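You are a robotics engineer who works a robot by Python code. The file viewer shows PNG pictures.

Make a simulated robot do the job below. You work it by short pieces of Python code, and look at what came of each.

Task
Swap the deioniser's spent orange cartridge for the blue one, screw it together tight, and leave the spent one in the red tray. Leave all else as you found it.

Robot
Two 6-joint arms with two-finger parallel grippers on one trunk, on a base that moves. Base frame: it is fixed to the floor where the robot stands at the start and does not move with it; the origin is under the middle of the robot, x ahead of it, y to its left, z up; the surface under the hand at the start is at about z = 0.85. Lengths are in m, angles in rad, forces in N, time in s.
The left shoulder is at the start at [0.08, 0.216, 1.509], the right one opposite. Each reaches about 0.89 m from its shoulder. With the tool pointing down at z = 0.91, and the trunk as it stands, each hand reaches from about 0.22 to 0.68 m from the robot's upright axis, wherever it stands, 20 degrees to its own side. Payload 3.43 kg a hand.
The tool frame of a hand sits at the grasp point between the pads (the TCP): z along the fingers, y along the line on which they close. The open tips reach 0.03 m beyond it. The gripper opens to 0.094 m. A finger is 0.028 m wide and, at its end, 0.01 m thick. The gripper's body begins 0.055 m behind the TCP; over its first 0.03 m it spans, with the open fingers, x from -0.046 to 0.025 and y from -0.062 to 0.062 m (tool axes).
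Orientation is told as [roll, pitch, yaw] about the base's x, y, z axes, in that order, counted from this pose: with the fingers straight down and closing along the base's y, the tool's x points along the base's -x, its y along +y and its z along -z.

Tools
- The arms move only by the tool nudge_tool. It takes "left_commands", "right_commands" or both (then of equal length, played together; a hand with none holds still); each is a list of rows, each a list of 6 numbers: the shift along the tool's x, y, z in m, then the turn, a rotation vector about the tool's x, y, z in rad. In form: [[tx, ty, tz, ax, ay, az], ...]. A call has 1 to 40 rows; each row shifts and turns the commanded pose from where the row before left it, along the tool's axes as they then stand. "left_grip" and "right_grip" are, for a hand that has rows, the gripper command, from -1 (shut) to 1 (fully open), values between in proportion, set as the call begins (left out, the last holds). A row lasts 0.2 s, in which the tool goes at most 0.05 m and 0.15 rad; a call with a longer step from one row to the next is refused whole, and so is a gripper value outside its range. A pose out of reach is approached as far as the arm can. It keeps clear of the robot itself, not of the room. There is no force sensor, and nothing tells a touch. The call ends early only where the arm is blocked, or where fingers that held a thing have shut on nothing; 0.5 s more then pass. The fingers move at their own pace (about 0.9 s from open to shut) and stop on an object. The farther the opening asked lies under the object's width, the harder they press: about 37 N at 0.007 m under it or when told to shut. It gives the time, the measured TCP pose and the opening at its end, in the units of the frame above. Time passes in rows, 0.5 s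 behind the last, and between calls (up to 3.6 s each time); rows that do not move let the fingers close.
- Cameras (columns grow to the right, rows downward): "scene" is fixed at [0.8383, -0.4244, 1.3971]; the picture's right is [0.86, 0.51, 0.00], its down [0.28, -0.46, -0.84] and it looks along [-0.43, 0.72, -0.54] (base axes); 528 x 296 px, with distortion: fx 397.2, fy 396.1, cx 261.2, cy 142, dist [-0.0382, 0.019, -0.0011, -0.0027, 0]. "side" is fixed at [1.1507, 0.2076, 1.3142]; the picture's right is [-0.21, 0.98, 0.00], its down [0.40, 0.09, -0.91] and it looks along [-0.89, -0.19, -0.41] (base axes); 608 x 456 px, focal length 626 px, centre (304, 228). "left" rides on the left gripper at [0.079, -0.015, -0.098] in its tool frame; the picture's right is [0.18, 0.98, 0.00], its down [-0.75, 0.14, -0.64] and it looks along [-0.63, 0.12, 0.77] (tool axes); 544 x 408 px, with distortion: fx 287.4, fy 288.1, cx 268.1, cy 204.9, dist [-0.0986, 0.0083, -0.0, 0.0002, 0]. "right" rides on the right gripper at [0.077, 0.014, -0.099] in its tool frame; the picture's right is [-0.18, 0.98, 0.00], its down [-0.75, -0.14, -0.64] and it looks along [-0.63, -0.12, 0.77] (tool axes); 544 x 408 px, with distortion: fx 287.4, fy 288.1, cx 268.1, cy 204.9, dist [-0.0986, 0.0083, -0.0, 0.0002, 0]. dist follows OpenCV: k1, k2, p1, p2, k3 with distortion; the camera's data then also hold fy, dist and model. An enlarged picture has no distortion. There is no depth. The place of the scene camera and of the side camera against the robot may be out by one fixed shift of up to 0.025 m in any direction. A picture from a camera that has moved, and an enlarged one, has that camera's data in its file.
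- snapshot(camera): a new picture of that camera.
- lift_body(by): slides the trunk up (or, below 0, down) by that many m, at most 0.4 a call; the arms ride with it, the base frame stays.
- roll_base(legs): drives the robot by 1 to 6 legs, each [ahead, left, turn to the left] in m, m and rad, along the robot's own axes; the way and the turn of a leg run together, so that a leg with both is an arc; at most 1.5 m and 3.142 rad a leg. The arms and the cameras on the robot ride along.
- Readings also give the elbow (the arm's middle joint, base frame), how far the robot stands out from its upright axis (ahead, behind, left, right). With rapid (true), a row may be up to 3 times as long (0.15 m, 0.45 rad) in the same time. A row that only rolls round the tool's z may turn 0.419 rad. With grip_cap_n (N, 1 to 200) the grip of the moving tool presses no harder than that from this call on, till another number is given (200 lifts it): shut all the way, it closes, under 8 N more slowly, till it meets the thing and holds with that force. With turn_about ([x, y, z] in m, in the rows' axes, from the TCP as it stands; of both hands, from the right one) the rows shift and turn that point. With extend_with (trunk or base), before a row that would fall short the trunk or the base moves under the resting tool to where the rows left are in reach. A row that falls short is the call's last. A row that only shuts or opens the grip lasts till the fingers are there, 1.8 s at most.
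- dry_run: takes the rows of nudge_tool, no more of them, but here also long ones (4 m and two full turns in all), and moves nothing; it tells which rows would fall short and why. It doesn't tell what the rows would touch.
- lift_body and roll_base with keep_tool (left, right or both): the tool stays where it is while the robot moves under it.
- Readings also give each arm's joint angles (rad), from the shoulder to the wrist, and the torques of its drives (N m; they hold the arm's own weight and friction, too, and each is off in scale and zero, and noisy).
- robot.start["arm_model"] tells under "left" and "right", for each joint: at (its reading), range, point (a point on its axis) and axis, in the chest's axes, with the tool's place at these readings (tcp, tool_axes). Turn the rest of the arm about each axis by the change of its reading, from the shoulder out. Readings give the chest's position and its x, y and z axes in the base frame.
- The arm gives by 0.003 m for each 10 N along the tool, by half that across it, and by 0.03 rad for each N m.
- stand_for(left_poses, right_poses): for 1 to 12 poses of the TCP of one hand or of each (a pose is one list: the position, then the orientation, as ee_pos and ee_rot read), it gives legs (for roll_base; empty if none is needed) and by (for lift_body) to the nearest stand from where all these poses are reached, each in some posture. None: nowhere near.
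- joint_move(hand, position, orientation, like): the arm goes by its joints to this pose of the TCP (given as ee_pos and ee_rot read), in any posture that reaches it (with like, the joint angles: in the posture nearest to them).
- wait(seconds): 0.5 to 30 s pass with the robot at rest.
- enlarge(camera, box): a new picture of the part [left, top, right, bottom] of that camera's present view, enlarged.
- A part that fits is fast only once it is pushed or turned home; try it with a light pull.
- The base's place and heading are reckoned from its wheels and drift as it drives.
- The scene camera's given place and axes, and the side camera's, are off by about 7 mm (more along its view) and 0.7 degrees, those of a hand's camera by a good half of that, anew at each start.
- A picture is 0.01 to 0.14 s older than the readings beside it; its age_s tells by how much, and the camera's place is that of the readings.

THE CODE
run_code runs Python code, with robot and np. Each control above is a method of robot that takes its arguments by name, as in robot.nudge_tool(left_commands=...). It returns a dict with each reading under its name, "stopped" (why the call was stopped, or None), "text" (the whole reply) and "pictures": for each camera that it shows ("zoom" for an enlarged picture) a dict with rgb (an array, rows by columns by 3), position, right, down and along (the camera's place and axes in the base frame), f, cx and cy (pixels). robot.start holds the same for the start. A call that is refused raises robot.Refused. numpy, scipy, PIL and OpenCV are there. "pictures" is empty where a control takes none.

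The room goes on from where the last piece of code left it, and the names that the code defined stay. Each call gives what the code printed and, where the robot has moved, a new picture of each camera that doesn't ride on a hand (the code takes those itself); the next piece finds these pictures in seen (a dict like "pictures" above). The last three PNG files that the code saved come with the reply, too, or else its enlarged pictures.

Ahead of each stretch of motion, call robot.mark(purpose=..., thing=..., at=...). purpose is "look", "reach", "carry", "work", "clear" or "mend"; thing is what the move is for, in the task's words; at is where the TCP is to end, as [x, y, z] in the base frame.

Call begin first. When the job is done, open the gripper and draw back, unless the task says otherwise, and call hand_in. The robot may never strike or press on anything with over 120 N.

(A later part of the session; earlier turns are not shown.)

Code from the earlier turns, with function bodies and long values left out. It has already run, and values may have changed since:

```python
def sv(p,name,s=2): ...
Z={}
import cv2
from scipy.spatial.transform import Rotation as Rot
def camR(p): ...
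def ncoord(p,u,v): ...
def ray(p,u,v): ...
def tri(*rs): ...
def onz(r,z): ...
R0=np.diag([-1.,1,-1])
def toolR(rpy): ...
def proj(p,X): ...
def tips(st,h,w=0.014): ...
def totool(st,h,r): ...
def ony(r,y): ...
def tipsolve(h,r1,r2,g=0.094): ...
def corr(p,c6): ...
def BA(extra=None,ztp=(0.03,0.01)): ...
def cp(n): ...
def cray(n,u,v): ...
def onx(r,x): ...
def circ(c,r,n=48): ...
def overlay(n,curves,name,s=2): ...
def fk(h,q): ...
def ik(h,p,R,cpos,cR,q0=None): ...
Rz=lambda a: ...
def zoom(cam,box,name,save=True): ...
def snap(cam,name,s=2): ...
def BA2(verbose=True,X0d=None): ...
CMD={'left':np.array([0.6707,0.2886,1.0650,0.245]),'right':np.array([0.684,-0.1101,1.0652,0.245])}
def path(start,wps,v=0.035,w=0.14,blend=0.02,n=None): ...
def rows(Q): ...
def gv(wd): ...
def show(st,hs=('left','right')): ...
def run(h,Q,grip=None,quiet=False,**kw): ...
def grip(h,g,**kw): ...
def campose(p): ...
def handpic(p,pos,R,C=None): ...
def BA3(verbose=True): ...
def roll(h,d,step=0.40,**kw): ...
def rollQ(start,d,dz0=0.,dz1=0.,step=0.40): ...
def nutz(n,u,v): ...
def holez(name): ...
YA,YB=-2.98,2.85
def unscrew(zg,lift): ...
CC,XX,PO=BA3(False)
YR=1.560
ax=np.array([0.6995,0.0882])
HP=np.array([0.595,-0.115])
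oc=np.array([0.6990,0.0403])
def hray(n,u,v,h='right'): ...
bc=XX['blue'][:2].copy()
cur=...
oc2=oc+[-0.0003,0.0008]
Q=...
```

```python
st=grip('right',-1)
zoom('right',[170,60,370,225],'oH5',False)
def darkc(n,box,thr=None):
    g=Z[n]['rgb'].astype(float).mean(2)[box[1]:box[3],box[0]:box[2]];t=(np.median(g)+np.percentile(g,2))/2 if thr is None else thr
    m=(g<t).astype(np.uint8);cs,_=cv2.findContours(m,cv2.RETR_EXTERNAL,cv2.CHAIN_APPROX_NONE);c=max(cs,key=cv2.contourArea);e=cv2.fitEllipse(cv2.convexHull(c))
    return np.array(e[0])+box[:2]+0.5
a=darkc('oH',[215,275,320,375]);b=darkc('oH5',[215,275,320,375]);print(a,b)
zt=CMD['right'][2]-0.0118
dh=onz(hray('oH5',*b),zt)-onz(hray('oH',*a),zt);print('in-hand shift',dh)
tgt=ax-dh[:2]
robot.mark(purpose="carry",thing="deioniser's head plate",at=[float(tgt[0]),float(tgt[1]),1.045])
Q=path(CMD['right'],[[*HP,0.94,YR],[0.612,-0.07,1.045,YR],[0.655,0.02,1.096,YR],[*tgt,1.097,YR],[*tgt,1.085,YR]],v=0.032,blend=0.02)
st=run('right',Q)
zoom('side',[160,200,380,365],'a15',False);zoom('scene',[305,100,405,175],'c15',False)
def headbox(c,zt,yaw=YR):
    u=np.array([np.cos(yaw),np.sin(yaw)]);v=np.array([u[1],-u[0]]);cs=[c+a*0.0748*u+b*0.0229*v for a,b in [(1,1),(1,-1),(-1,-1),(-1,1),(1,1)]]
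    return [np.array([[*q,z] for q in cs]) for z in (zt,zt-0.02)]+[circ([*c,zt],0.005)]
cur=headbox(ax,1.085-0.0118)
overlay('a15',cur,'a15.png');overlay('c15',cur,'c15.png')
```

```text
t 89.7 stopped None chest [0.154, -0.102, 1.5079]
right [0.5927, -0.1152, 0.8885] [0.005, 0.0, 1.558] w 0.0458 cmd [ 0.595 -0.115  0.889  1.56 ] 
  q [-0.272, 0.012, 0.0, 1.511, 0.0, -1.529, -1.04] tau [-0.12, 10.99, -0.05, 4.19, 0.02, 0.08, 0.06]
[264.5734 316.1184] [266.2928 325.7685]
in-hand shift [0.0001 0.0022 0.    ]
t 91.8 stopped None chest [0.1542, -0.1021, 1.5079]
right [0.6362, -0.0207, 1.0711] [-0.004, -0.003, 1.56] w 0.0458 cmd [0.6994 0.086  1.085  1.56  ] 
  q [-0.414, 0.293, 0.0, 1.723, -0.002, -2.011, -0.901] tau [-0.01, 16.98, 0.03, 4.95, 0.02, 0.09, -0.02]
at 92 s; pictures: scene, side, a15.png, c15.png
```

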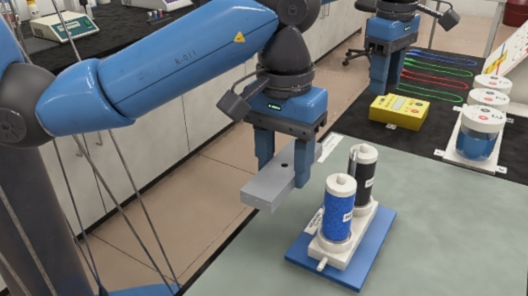

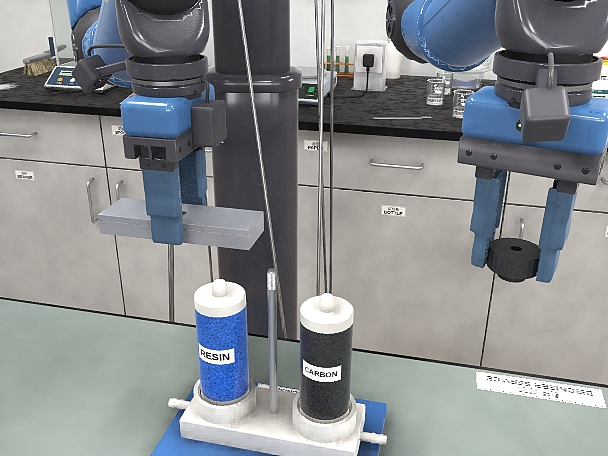

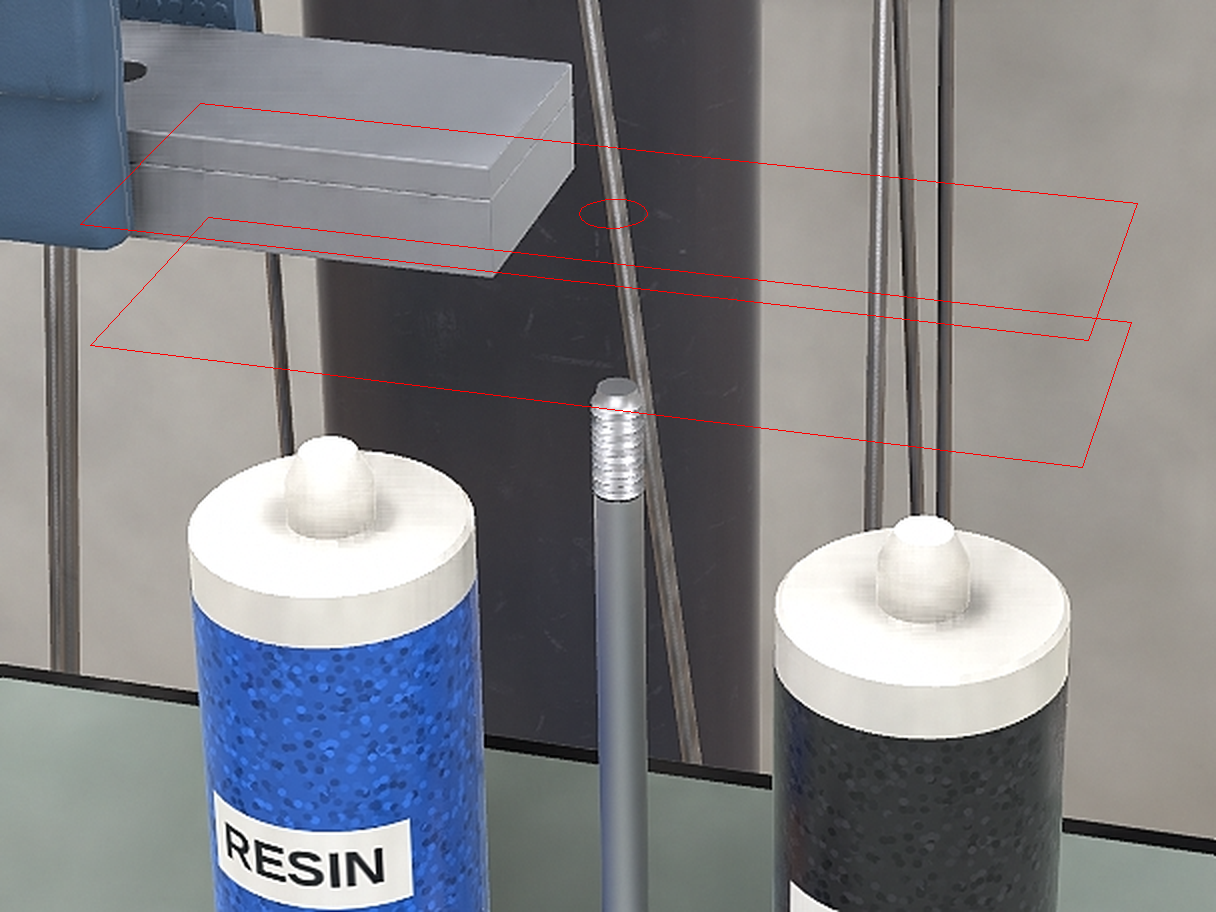

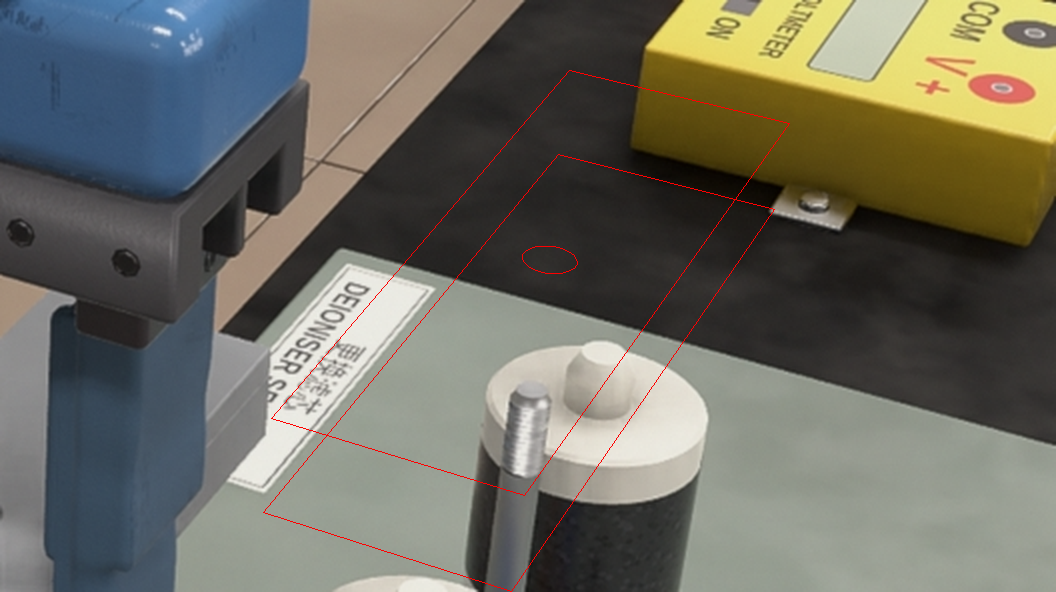

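```python
print(st['text']);print(Q)
cpos=np.array([0.1542,-0.102,1.5079]);cR=Rz(0.245)
def margins(h,Q,q0):
    out=[]
    for q in Q:
        q0,e,m=ik(h,q[:3],toolR([0,0,q[3]]),cpos,cR,q0);out.append(m if e<1e-3 else -9)
    return out
print(margins('right',Q,st['right_joint angles']))
p=snap('right','r15',0);a,R=campose(p);print(a,Rot.from_matrix(R@R0).as_euler('xyz'))
```

```text
t: 91.8
left_ee_pos: [0.6814, 0.2819, 1.0918]
left_ee_rot: [0.0, 0.0, 2.856]
left_grip_width: 0.0386
left_joint angles: [0.054, 0.538, 0.0, 1.405, 0.0, -1.944, 2.557]
left_joint torques: [0.33, 18.24, -0.46, 7.49, -0.02, 0.0, 0.05]
left_elbow: [0.3856, 0.1875, 1.2158]
right_ee_pos: [0.6362, -0.0207, 1.0711]
right_ee_rot: [-0.004, -0.003, 1.56]
right_grip_width: 0.0458
right_joint angles: [-0.414, 0.293, 0.0, 1.723, -0.002, -2.011, -0.901]
right_joint torques: [-0.01, 16.98, 0.03, 4.95, 0.02, 0.09, -0.02]
right_elbow: [0.3951, -0.2054, 1.1727]
right hand out of reach, approached as far as the arm can: row 8 (row 8: joint 5 at its end (1 is at the shoulder); short by 0.012 m and 0.0 rad)
right joints allow a turn about the tool's z of: [3.84, -2.094]
trunk travel left (down, up): [-0.84, 0.0]
robot x, y, heading: [0.1548, -0.1004, 0.243]
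stands out: [0.706, 0.403, 0.362, 0.378]
chest position: [0.1542, -0.1021, 1.5079]
chest axes: [[0.9701, 0.2427, -0.0002], [-0.2427, 0.9701, 0.0], [0.0002, 0.0, 1.0]]
[[ 0.595  -0.115   0.889   1.56  ]
 [ 0.595  -0.115   0.9049  1.56  ]
 [ 0.5954 -0.114   0.9364  1.56  ]
 [ 0.5992 -0.1039  0.9658  1.56  ]
 [ 0.6039 -0.0916  0.9947  1.56  ]
 [ 0.6085 -0.0792  1.0235  1.56  ]
 [ 0.6154 -0.063   1.0482  1.56  ]
 [ 0.6273 -0.0379  1.0632  1.56  ]
 [ 0.6395 -0.0124  1.0776  1.56  ]
 [ 0.6519  0.0131  1.0916  1.56  ]
 [ 0.6679  0.0392  1.0963  1.56  ]
 [ 0.6856  0.0656  1.0967  1.56  ]
 [ 0.6971  0.0826  1.0931  1.56  ]
 [ 0.6994  0.086   1.085   1.56  ]]
[0.485, 0.434, 0.334, 0.246, 0.161, 0.079, 0.016, -0.006, -0.018, -0.021, 0.015, 0.074, 0.13, 0.162]
[ 0.634  -0.0194  1.0703] [-0.0056 -0.0006  1.5559]
at 92 s; pictures: none, as the robot has not moved
```

```python
def run(h,Q,grip=None,quiet=False,**kw):
    a={h+'_commands':rows(Q)}
    if grip is not None:a[h+'_grip']=grip
    st=robot.nudge_tool(**a,**kw);CMD[h]=Q[-1].copy()
    if not quiet: show(st,(h,))
    st['bad']=bool(st['stopped']) or 'out of reach' in st['text'] or 'blocked' in st['text']
    if st['bad']: print(st['text'])
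    return st
CMD['right']=np.array([0.635,-0.020,1.0705,YR])
Q=path(CMD['right'],[[0.662,0.045,1.088,YR],[*tgt,1.090,YR],[*tgt,1.085,YR]],v=0.028,blend=0.012)
m=margins('right',Q,st['right_joint angles']);print(m)
assert min(m[1:])>0
st=run('right',Q)
zoom('side',[160,200,380,365],'a15',False);zoom('scene',[305,100,405,175],'c15',False)
overlay('a15',cur,'a15.png');overlay('c15',cur,'c15.png')
```

```text
[-0.008, -0.004, 0.008, 0.025, 0.053, 0.098, 0.139, 0.162]
Traceback (most recent call last):
  File "code46", line 13, in <module>
    assert min(m[1:])>0
           ^^^^^^^^^^^^
AssertionError
at 92 s; pictures: none, as the robot has not moved
```

```python
Q=path(CMD['right'],[[0.646,0.008,1.072,YR],[0.664,0.052,1.088,YR],[*tgt,1.090,YR],[*tgt,1.085,YR]],v=0.028,blend=0.012)
m=margins('right',Q,st['right_joint angles']);print(m)
assert min(m[1:])>0
st=run('right',Q)
zoom('side',[160,200,380,365],'a15',False);zoom('scene',[305,100,405,175],'c15',False)
overlay('a15',cur,'a15.png');overlay('c15',cur,'c15.png')
```

```text
[-0.008, 0.003, 0.024, 0.034, 0.054, 0.098, 0.138, 0.162]
t 93.7 stopped None chest [0.1542, -0.1019, 1.5079]
right [0.6993, 0.086, 1.0845] [-0.006, -0.003, 1.559] w 0.0458 cmd [0.6994 0.086  1.085  1.56  ] 
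  q [-0.494, 0.634, 0.0, 1.215, -0.002, -1.843, -0.82] tau [-0.1, 24.3, 0.14, 5.11, -0.09, -0.08, 0.01]
at 94 s; pictures: scene, side, a15.png, c15.png
```

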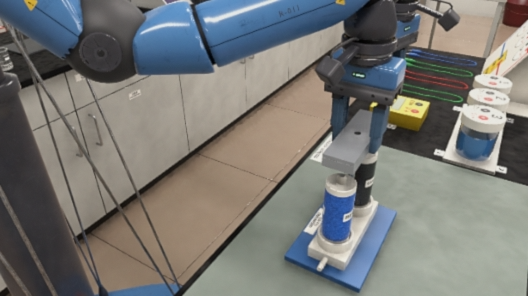

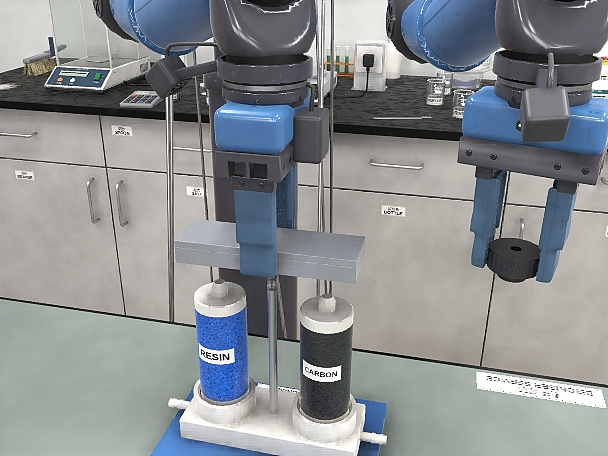

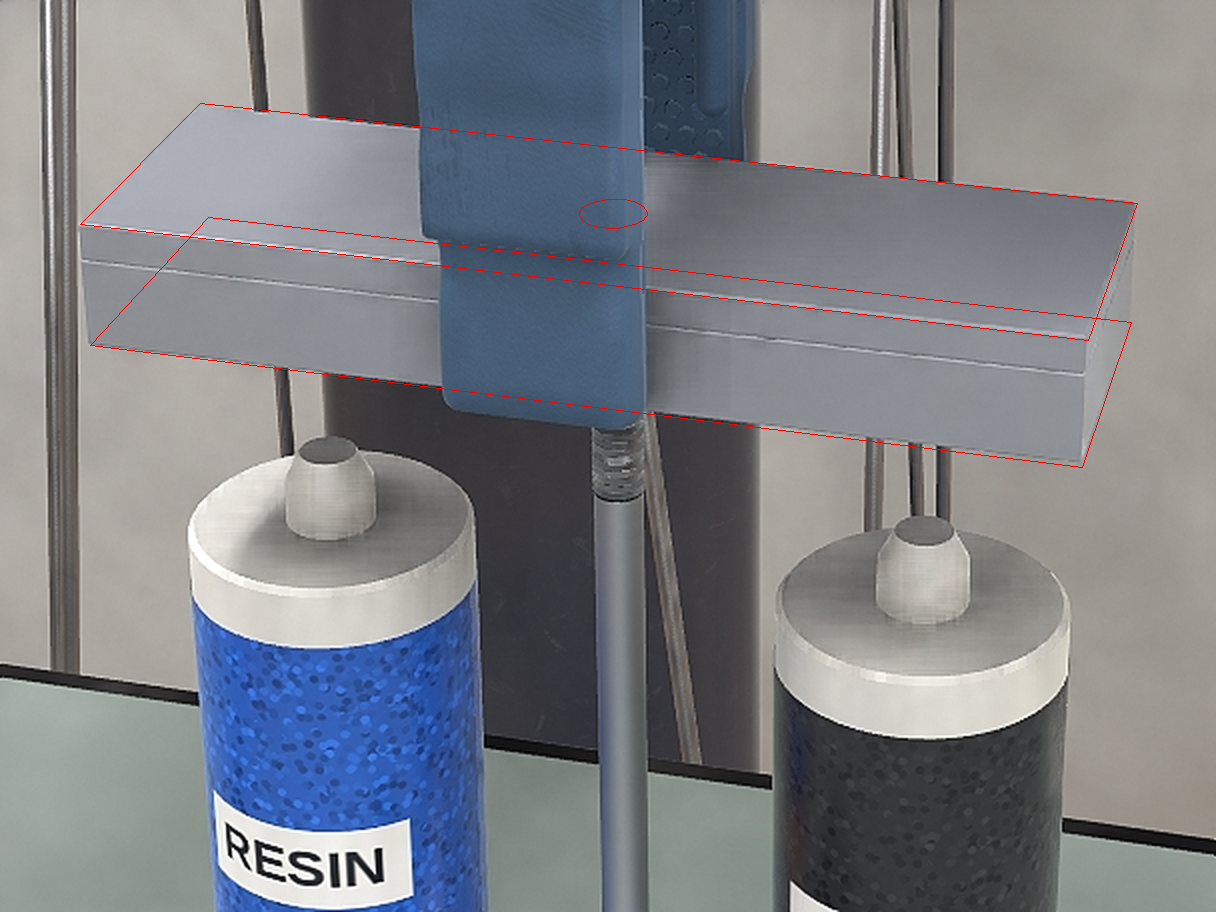

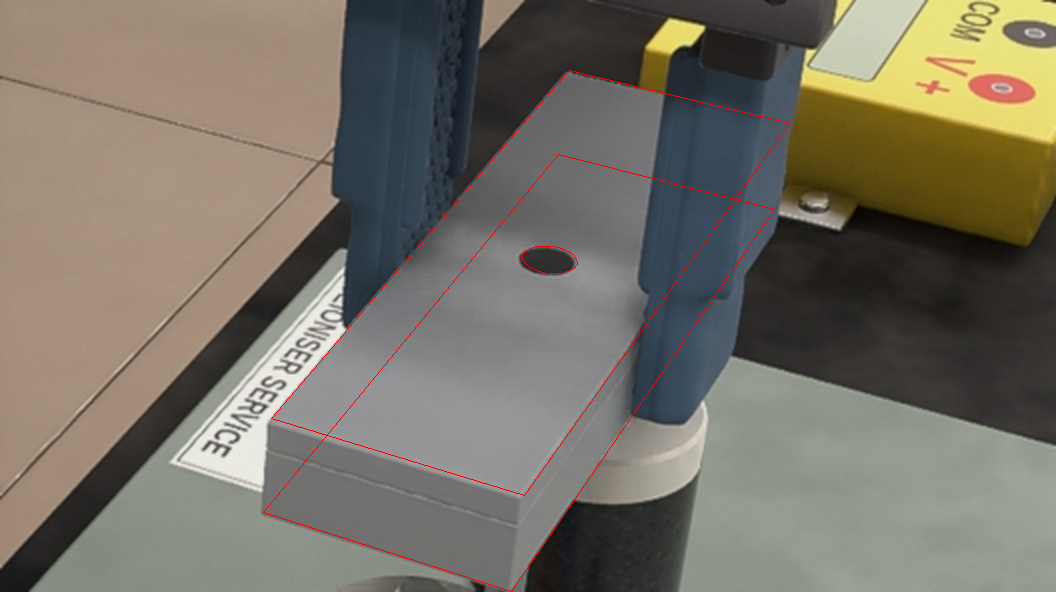

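```python
t2=tgt+[0.0002,0.0002]
st=run('right',path(CMD['right'],[[*t2,1.060,YR]],n=5))
if not st['bad'] and st['right_ee_pos'][2]<1.0635:
    st=run('right',path(CMD['right'],[[*t2,1.0443,YR]],n=4))
zoom('side',[170,235,370,345],'b16',False);zoom('scene',[305,115,405,190],'c16',False)
cur=headbox(ax,1.0337)
overlay('b16',cur,'b16.png');overlay('c16',cur,'c16.png')
```

```text
t 95.1 stopped None chest [0.1544, -0.1018, 1.5079]
right [0.6992, 0.0868, 1.059] [-0.004, 0.0, 1.559] w 0.0458 cmd [0.6996 0.0862 1.06   1.56  ] 
  q [-0.494, 0.63, 0.0, 1.143, -0.002, -1.766, -0.819] tau [-0.64, 23.92, 0.02, 5.32, -0.02, -0.12, 0.03]
t 96.2 stopped None chest [0.1538, -0.102, 1.508]
right [0.6988, 0.0876, 1.0459] [-0.004, 0.002, 1.557] w 0.0458 cmd [0.6996 0.0862 1.0443 1.56  ] 
  q [-0.496, 0.628, 0.0, 1.103, -0.003, -1.728, -0.817] tau [0.26, 22.38, 0.31, 4.0, 0.17, 0.38, -0.06]
at 96 s; pictures: scene, side, b16.png, c16.png
```

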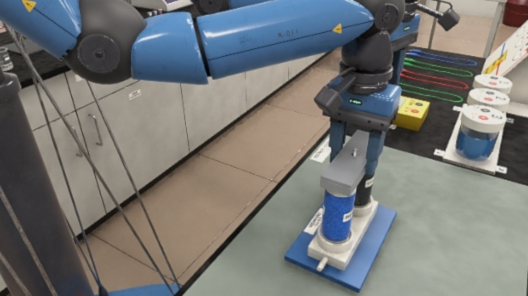

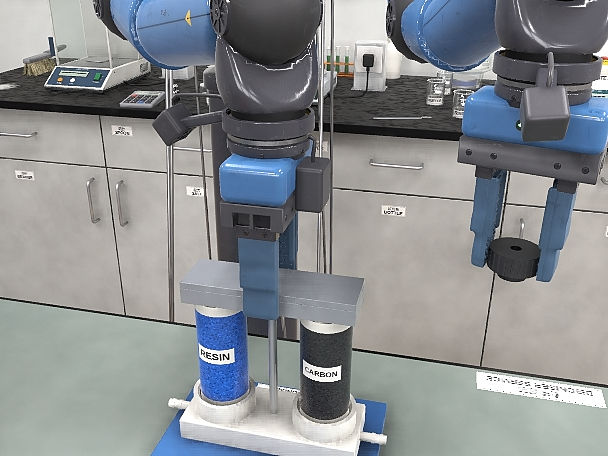

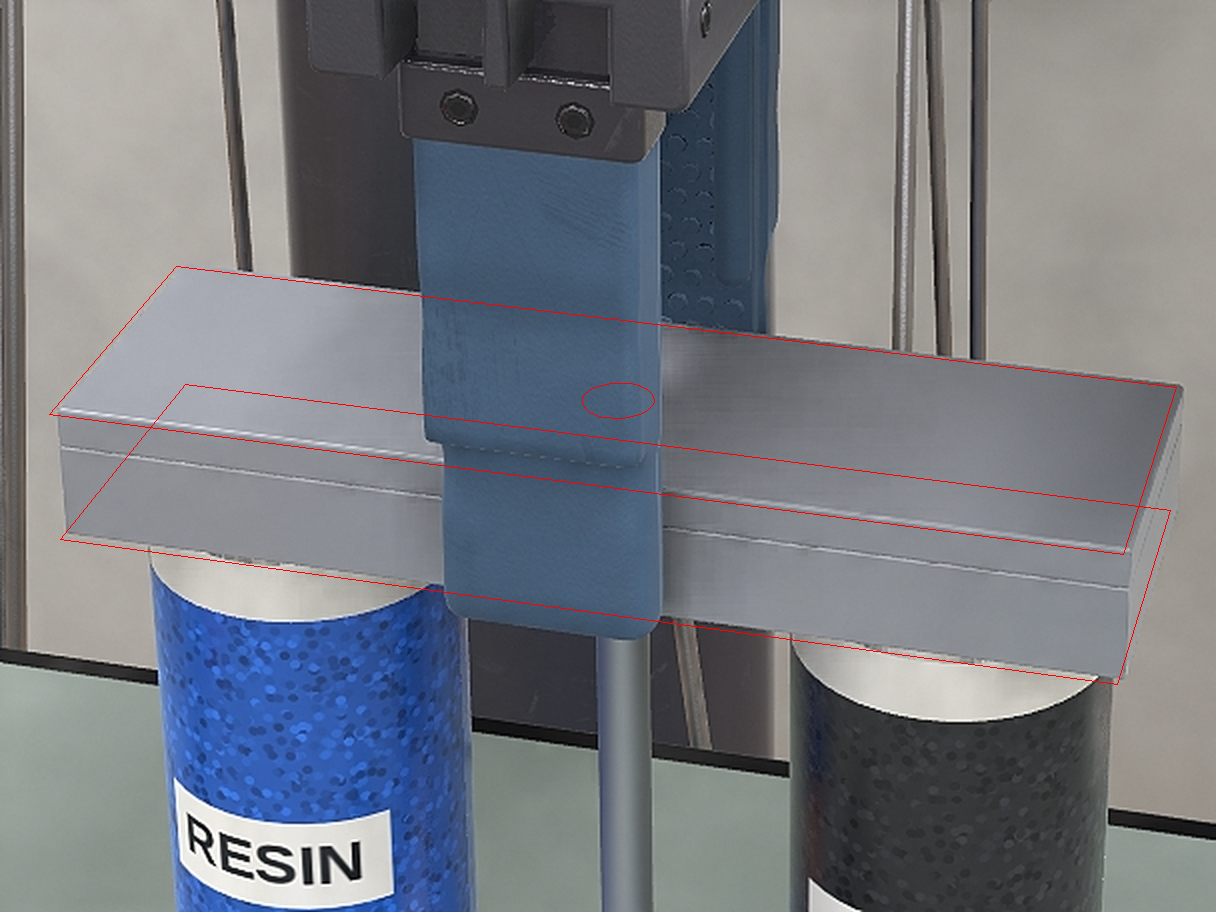

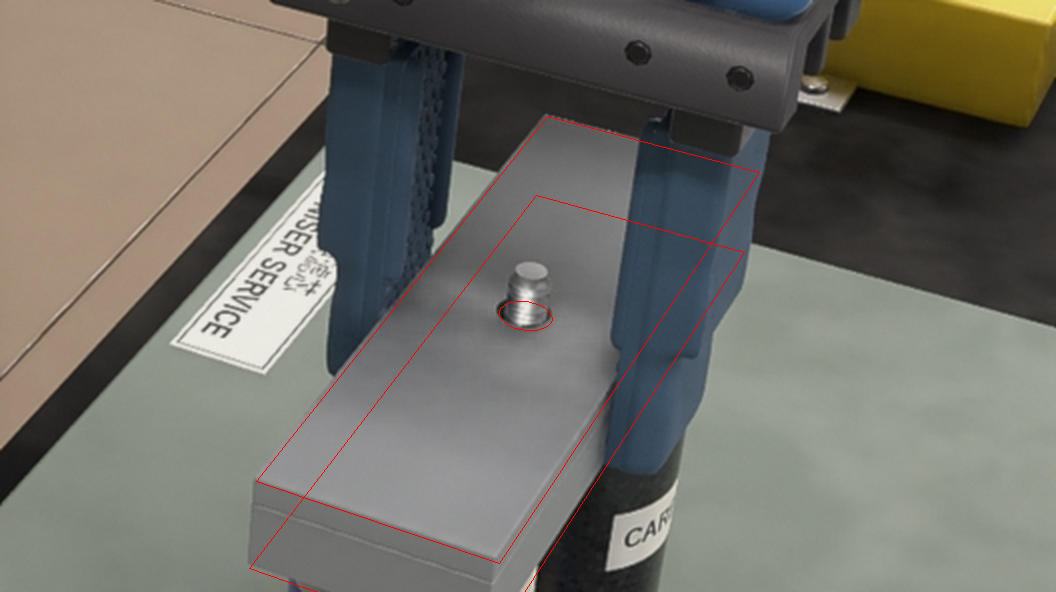

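```python
robot.mark(purpose="clear",thing="deioniser's head plate",at=[0.687,-0.125,1.055])
st=grip('right',gv(0.068),quiet=True)
Q=path(CMD['right'],[[*t2,1.078,YR],[0.697,0.03,1.08,1.25],[0.692,-0.05,1.073,0.72],[0.687,-0.125,1.055,0.245]],v=0.03,w=0.145,blend=0.015)
m=margins('right',Q,st['right_joint angles']);print(m);assert min(m)>0
st=run('right',Q,grip=1.0)
robot.mark(purpose="carry",thing="deioniser's thumb nut",at=[0.6995,0.088,1.074])
Q=path(CMD['left'],[[0.6995,0.0877,1.094,YB],[0.6995,0.0877,1.084,YB]],v=0.028,blend=0.012)
m=margins('left',Q,st['left_joint angles']);print(m);assert min(m)>0
st=run('left',Q)
zoom('side',[222,220,322,295],'f17',False);zoom('scene',[320,110,400,170],'c17',False);snap('right','r17')
zt=1.084-0.0105
cur=[circ([*ax,zt],0.02),circ([*ax,zt],0.0043),circ([*ax,zt-0.024],0.011),circ([*ax,1.0442],0.003)]+headbox(ax,1.0337)
overlay('f17',cur,'f17.png');overlay('c17',cur,'c17.png')
```

```text
[0.28, 0.237, 0.167, 0.124, 0.089, 0.068, 0.05, 0.035, 0.025, 0.023, 0.024, 0.026, 0.028]
t 99.8 stopped None chest [0.1542, -0.1021, 1.5079]
right [0.6866, -0.1242, 1.0548] [0.004, -0.009, 0.243] w 0.0938 cmd [ 0.687 -0.125  1.055  0.245] 
  q [-0.147, 0.257, 0.0, 1.721, 0.003, -1.969, 0.15] tau [-0.27, 15.78, 0.11, 4.69, -0.15, -0.04, -0.03]
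[0.067, 0.061, 0.052, 0.045, 0.041, 0.039, 0.04, 0.044, 0.054, 0.075]
t 102.0 stopped None chest [0.1542, -0.1017, 1.5079]
left [0.699, 0.0889, 1.0856] [0.0, 0.0, 2.858] w 0.0386 cmd [0.6995 0.0877 1.084  2.85  ] 
  q [-0.318, 0.517, 0.0, 1.419, 0.0, -1.936, 2.929] tau [0.78, 17.2, -0.62, 7.63, 0.09, -0.02, -0.02]
at 102 s; pictures: scene, side, r17.png, f17.png, c17.png
```

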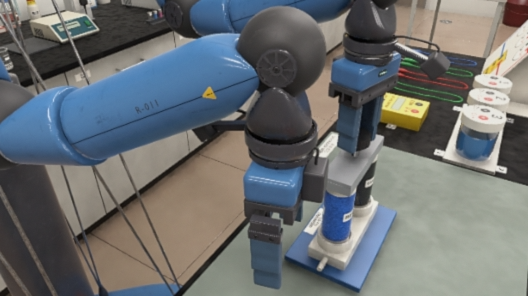

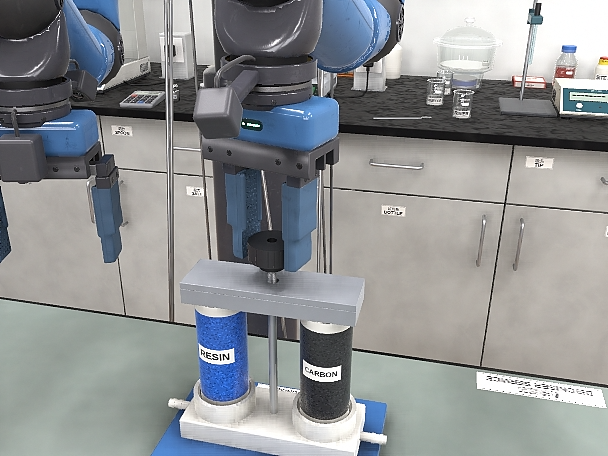

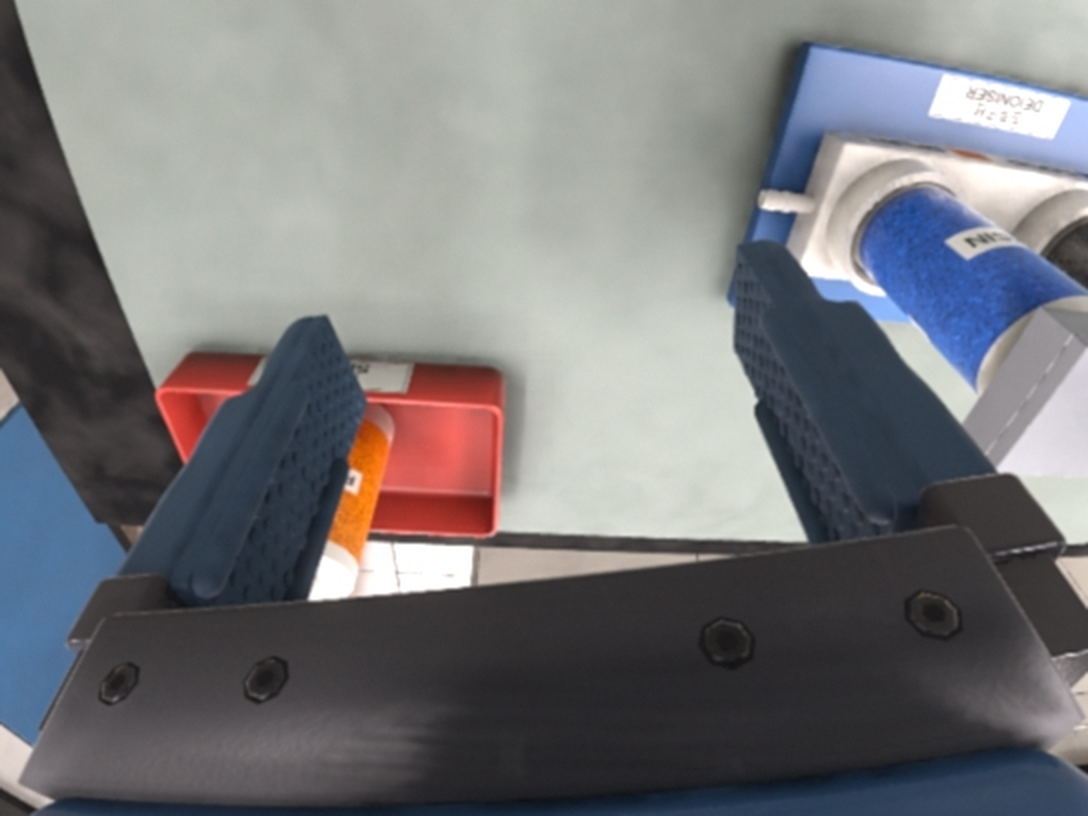

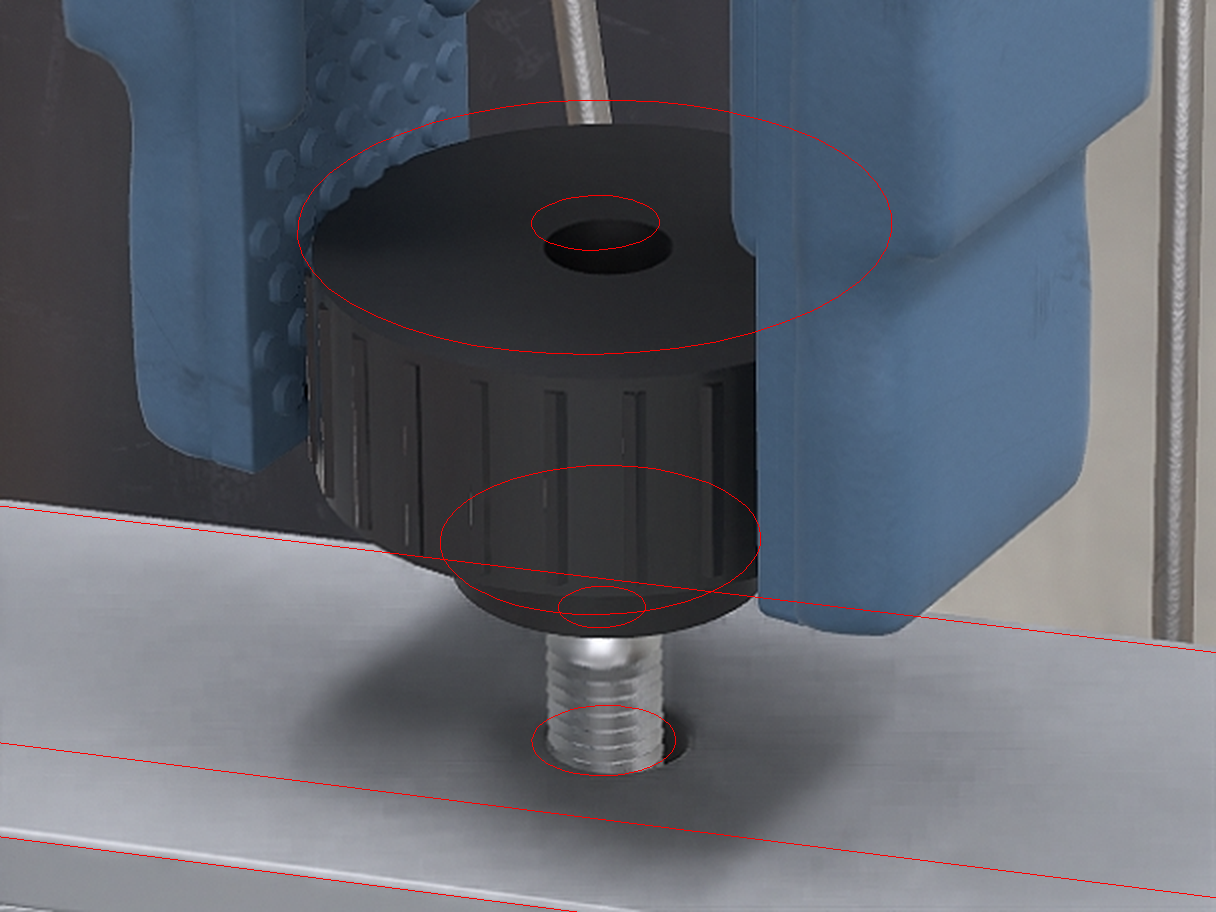

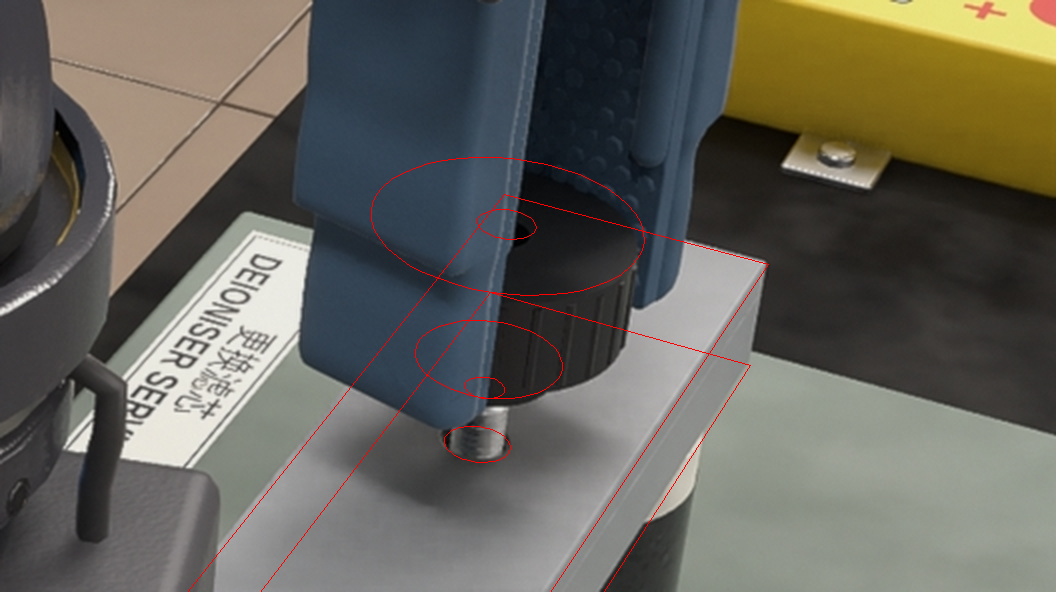

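```python
N,e=tri(cray('f17',304,123.5),cray('c17',250.5,116));print(N,e,N[:2]-ax)
zoom('left',[190,100,360,227],'o17')
print(darkc('o17',[200,160,320,270]))
cur=[circ(N,0.02),circ(N,0.0043),circ(N-[0,0,0.024],0.011),circ(N-[0,0,0.018],0.02)]
overlay('c17',cur,'c17.png')
```

```text
[0.6986 0.0889 1.0714] [9.845482762123508e-05, 9.845482762116481e-05] [-0.0009  0.0007]
[258.7931 210.4072]
at 102 s; pictures: o17.png, c17.png
```

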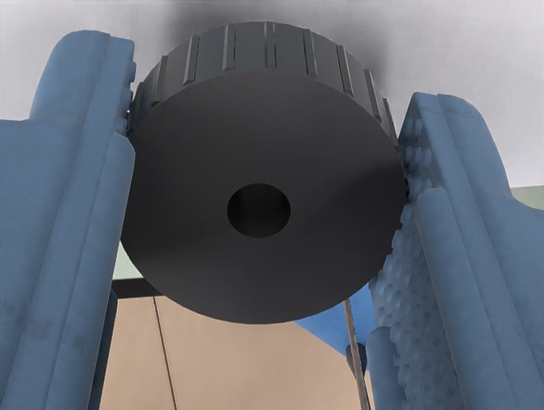

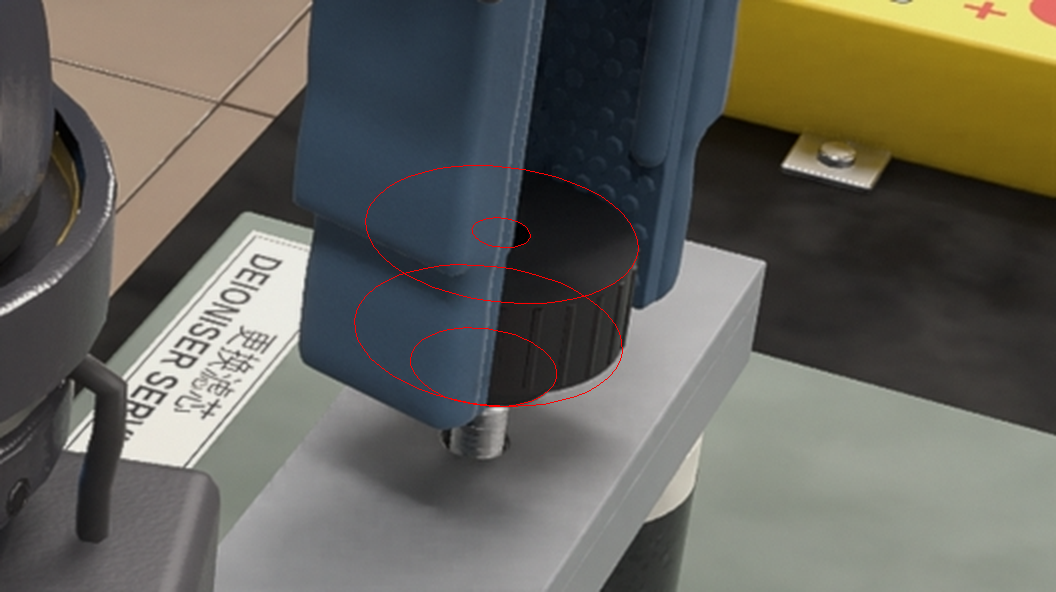

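```python
na=CMD['left'][:2]+[0.0008,-0.0006]
st=run('left',path(CMD['left'],[[*na,1.0815,YB],[*na,1.074,YB]],n=4,blend=0.001))
holez('f18')
```

```text
t 102.9 stopped None chest [0.1541, -0.1027, 1.509]
left [0.6991, 0.0882, 1.0767] [-0.001, 0.001, 2.855] w 0.0386 cmd [0.7003 0.0871 1.074  2.85  ] 
  q [-0.318, 0.511, 0.0, 1.4, 0.0, -1.909, 2.929] tau [-0.77, 15.42, -0.45, 6.21, 0.25, -0.11, 0.1]
hole 300 121.7 0.91 [0.6995 0.0883 1.0628] rise mm 4.91
at 103 s; pictures: scene, side, f18.png
```

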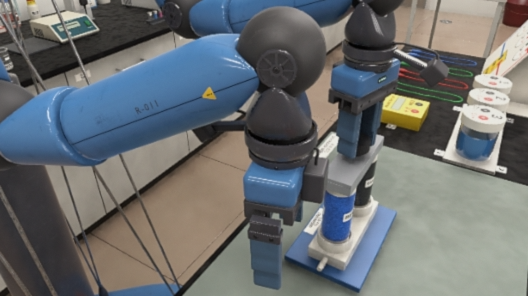

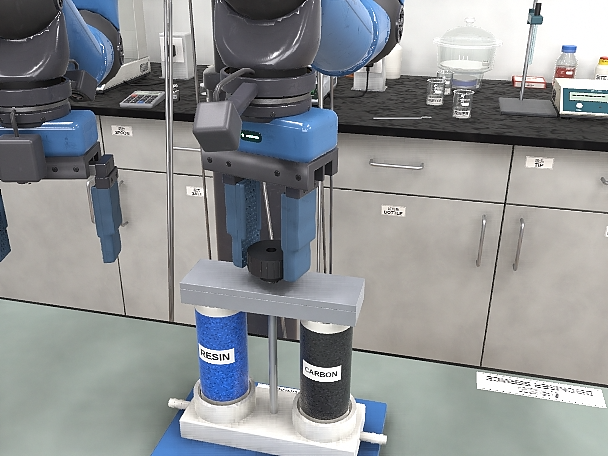

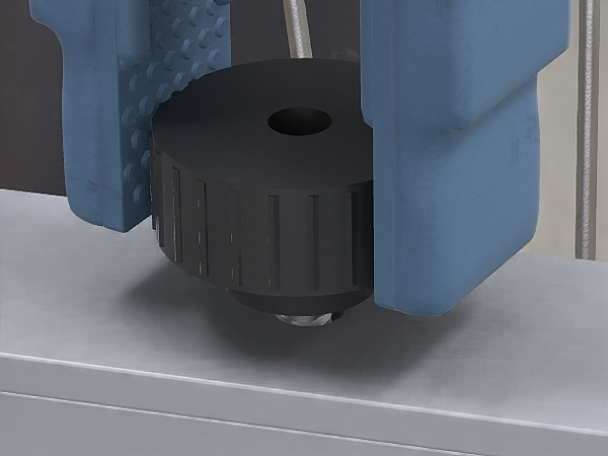

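```python
robot.mark(purpose="work",thing="screw the deioniser's thumb nut tight",at=[0.6995,0.088,1.069])
Q=rollQ(CMD['left'],YA-YB,-0.0006,-0.0003);Q[1:,:2]+=[-0.0004,0.0003]
st=run('left',Q)
holez('f19')
```

```text
t 106.7 stopped None chest [0.1534, -0.1028, 1.5082]
left [0.699, 0.0889, 1.0751] [0.0, -0.001, -2.977] w 0.0386 cmd [ 0.6999  0.0874  1.0731 -2.98  ] 
  q [-0.318, 0.513, 0.0, 1.393, 0.0, -1.904, -2.904] tau [0.3, 16.3, -0.41, 6.17, -0.2, -0.06, -0.04]
hole 300 129.4 0.89 [0.6995 0.0883 1.0616] rise mm 3.73
at 107 s; pictures: scene, side, f19.png
```

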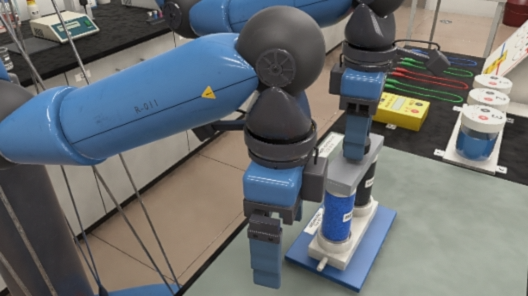

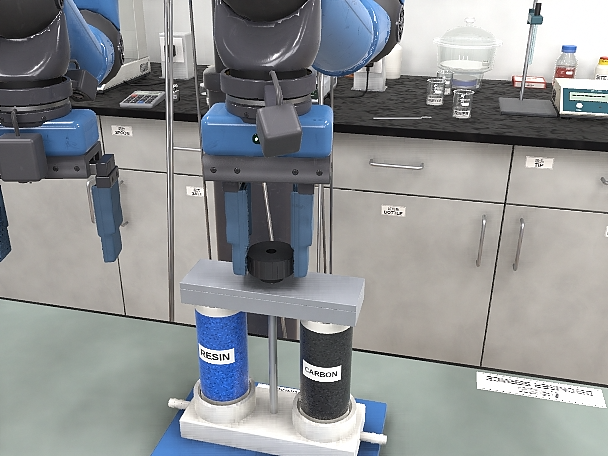

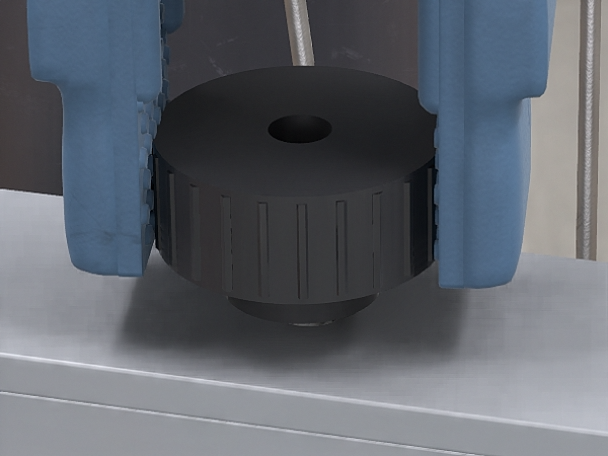

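```python
def regrip(y=YB):
    grip('left',gv(0.054),quiet=True)
    st=run('left',rollQ(CMD['left'],y-CMD['left'][3]),quiet=True);assert not st['bad']
    return grip('left',-1,quiet=True)
for i in range(2):
    regrip()
    st=run('left',rollQ(CMD['left'],YA-YB,-0.0008,-0.0005))
    z=holez('f20')
    if st['bad']:break
```

```text
t 116.3 stopped None chest [0.1525, -0.104, 1.5092]
left [0.6984, 0.0893, 1.0726] [-0.003, -0.002, -2.976] w 0.0386 cmd [ 0.6999  0.0874  1.0718 -2.98  ] 
  q [-0.318, 0.51, 0.0, 1.388, -0.003, -1.899, -2.904] tau [0.83, 17.53, -0.56, 7.11, -0.37, -0.13, -0.05]
hole 300 137.0 0.89 [0.6995 0.0883 1.0605] rise mm 2.58
t 125.7 stopped None chest [0.1549, -0.1026, 1.5084]
left [0.6999, 0.089, 1.0709] [0.001, -0.003, -2.976] w 0.0387 cmd [ 0.6999  0.0874  1.0705 -2.98  ] 
  q [-0.316, 0.511, 0.0, 1.382, 0.0, -1.897, -2.906] tau [1.44, 16.85, -0.63, 6.71, -0.49, -0.27, -0.03]
hole 300 144.6 0.89 [0.6995 0.0883 1.0593] rise mm 1.42
at 126 s; pictures: scene, side, f20.png
```

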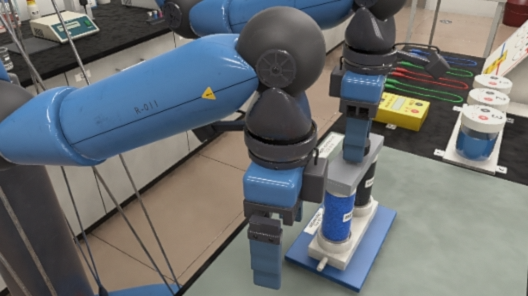

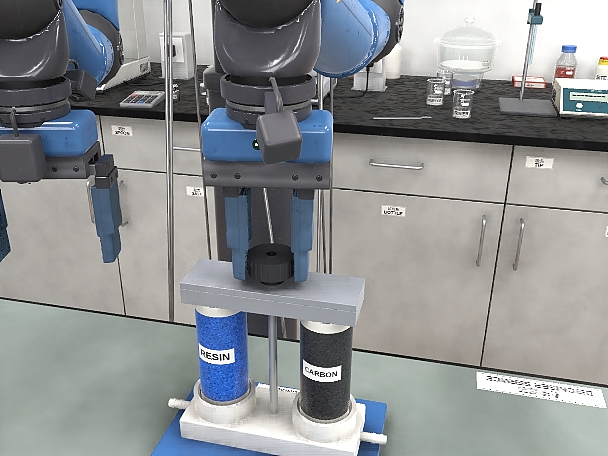

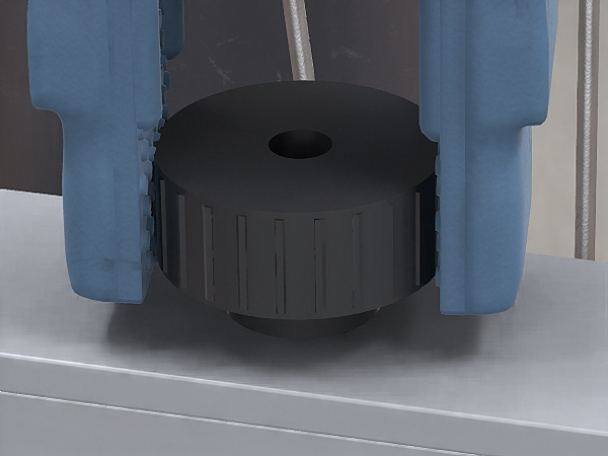

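```python
regrip()
st=run('left',rollQ(CMD['left'],-2.60-YB,-0.0007,-0.0004))
z=holez('f21');zoom('side',[170,235,370,345],'b21')
```

```text
t 135.0 stopped None chest [0.1541, -0.103, 1.509]
left [0.6995, 0.0891, 1.0701] [-0.001, 0.001, -2.598] w 0.0384 cmd [ 0.6999  0.0874  1.0694 -2.6   ] 
  q [-0.318, 0.508, 0.0, 1.384, -0.002, -1.892, -2.525] tau [0.38, 17.63, -0.66, 7.11, -0.22, -0.61, -0.04]
hole 301 151.6 0.92 [0.6994 0.0884 1.0583] rise mm 0.35
at 135 s; pictures: scene, side, f21.png, b21.png
```

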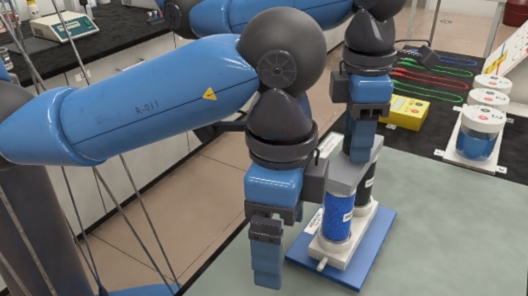

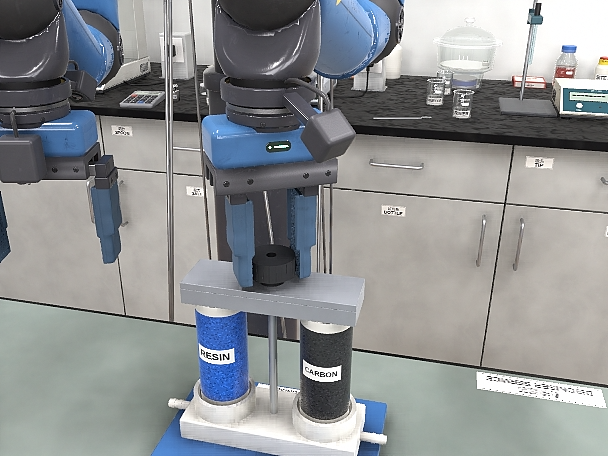

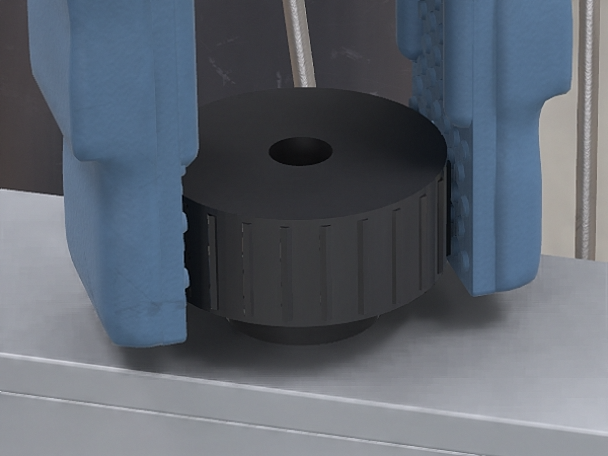

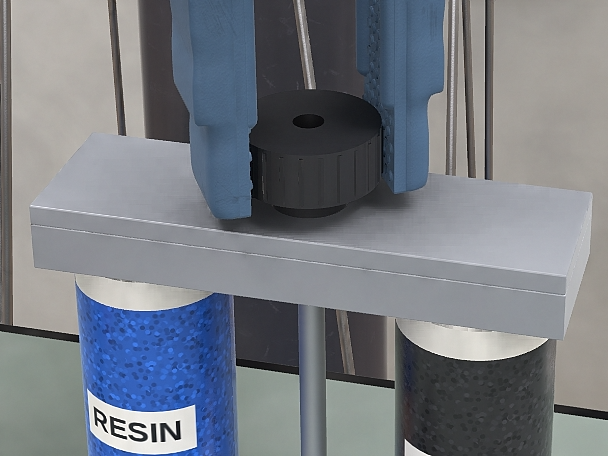

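```python
regrip(2.0)
zoom('left',[225,100,315,168],'rib0',False)
ref=zoom('side',[150,380,400,456],'base0',False)
def baseshift():
    p=zoom('side',[150,380,400,456],'base1',False);out=[]
    a=ref['rgb'].astype(np.float32).mean(2);b=p['rgb'].astype(np.float32).mean(2)
    for X in (XX['bR'],XX['bL']):
        u,v=proj(cp(ref),X)[0].astype(int);r=cv2.matchTemplate(b[v-22:v+22,max(0,u-22):u+22],a[v-15:v+15,u-15:u+15],cv2.TM_CCOEFF_NORMED);out.append(np.array(cv2.minMaxLoc(r)[3])-7)
    return out
log=[]
for i,d in enumerate([1.6,0.3,0.3,0.3]):
    st=run('left',path(CMD['left'],[CMD['left']+[0,0,0,-d]],w=0.3 if d>1 else 0.2,n=None if d>1 else 2),quiet=True)
    zoom('left',[225,100,315,168],'rib%d'%(i+1),False);bs=baseshift()
    print(CMD['left'][3],st['left_ee_rot'],st['left_grip_width'],st['left_joint torques'],bs)
    if st['bad'] or abs(st['left_joint torques'][6])>0.4 or np.abs(bs).max()>2: break
sv(np.hstack([Z['rib0']['rgb'],Z['rib%d'%(i+1)]['rgb']]),'ribs.png',1);holez('f22')
```

```text
0.4000000000000008 [0.004, -0.003, 0.409] 0.0389 [-0.34, 18.59, -0.5, 8.6, 0.23, -0.39, 0.11] [array([0, 0]), array([0, 0])]
0.10000000000000081 [0.004, -0.001, 0.106] 0.0389 [-0.26, 20.12, -0.49, 9.34, 0.14, -0.35, 0.1] [array([0, 0]), array([0, 0])]
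-0.19999999999999918 [0.003, -0.001, -0.191] 0.0389 [-0.25, 21.03, -0.62, 9.19, 0.16, -0.16, -0.1] [array([0, 0]), array([0, 0])]
-0.49999999999999917 [0.003, 0.0, -0.485] 0.0389 [-0.09, 21.7, -0.64, 9.02, 0.28, -0.2, -0.17] [array([0, 0]), array([0, 0])]
hole 300 154.9 0.79 [0.6995 0.0883 1.0578] rise mm -0.15
at 145 s; pictures: scene, side, ribs.png, f22.png
```

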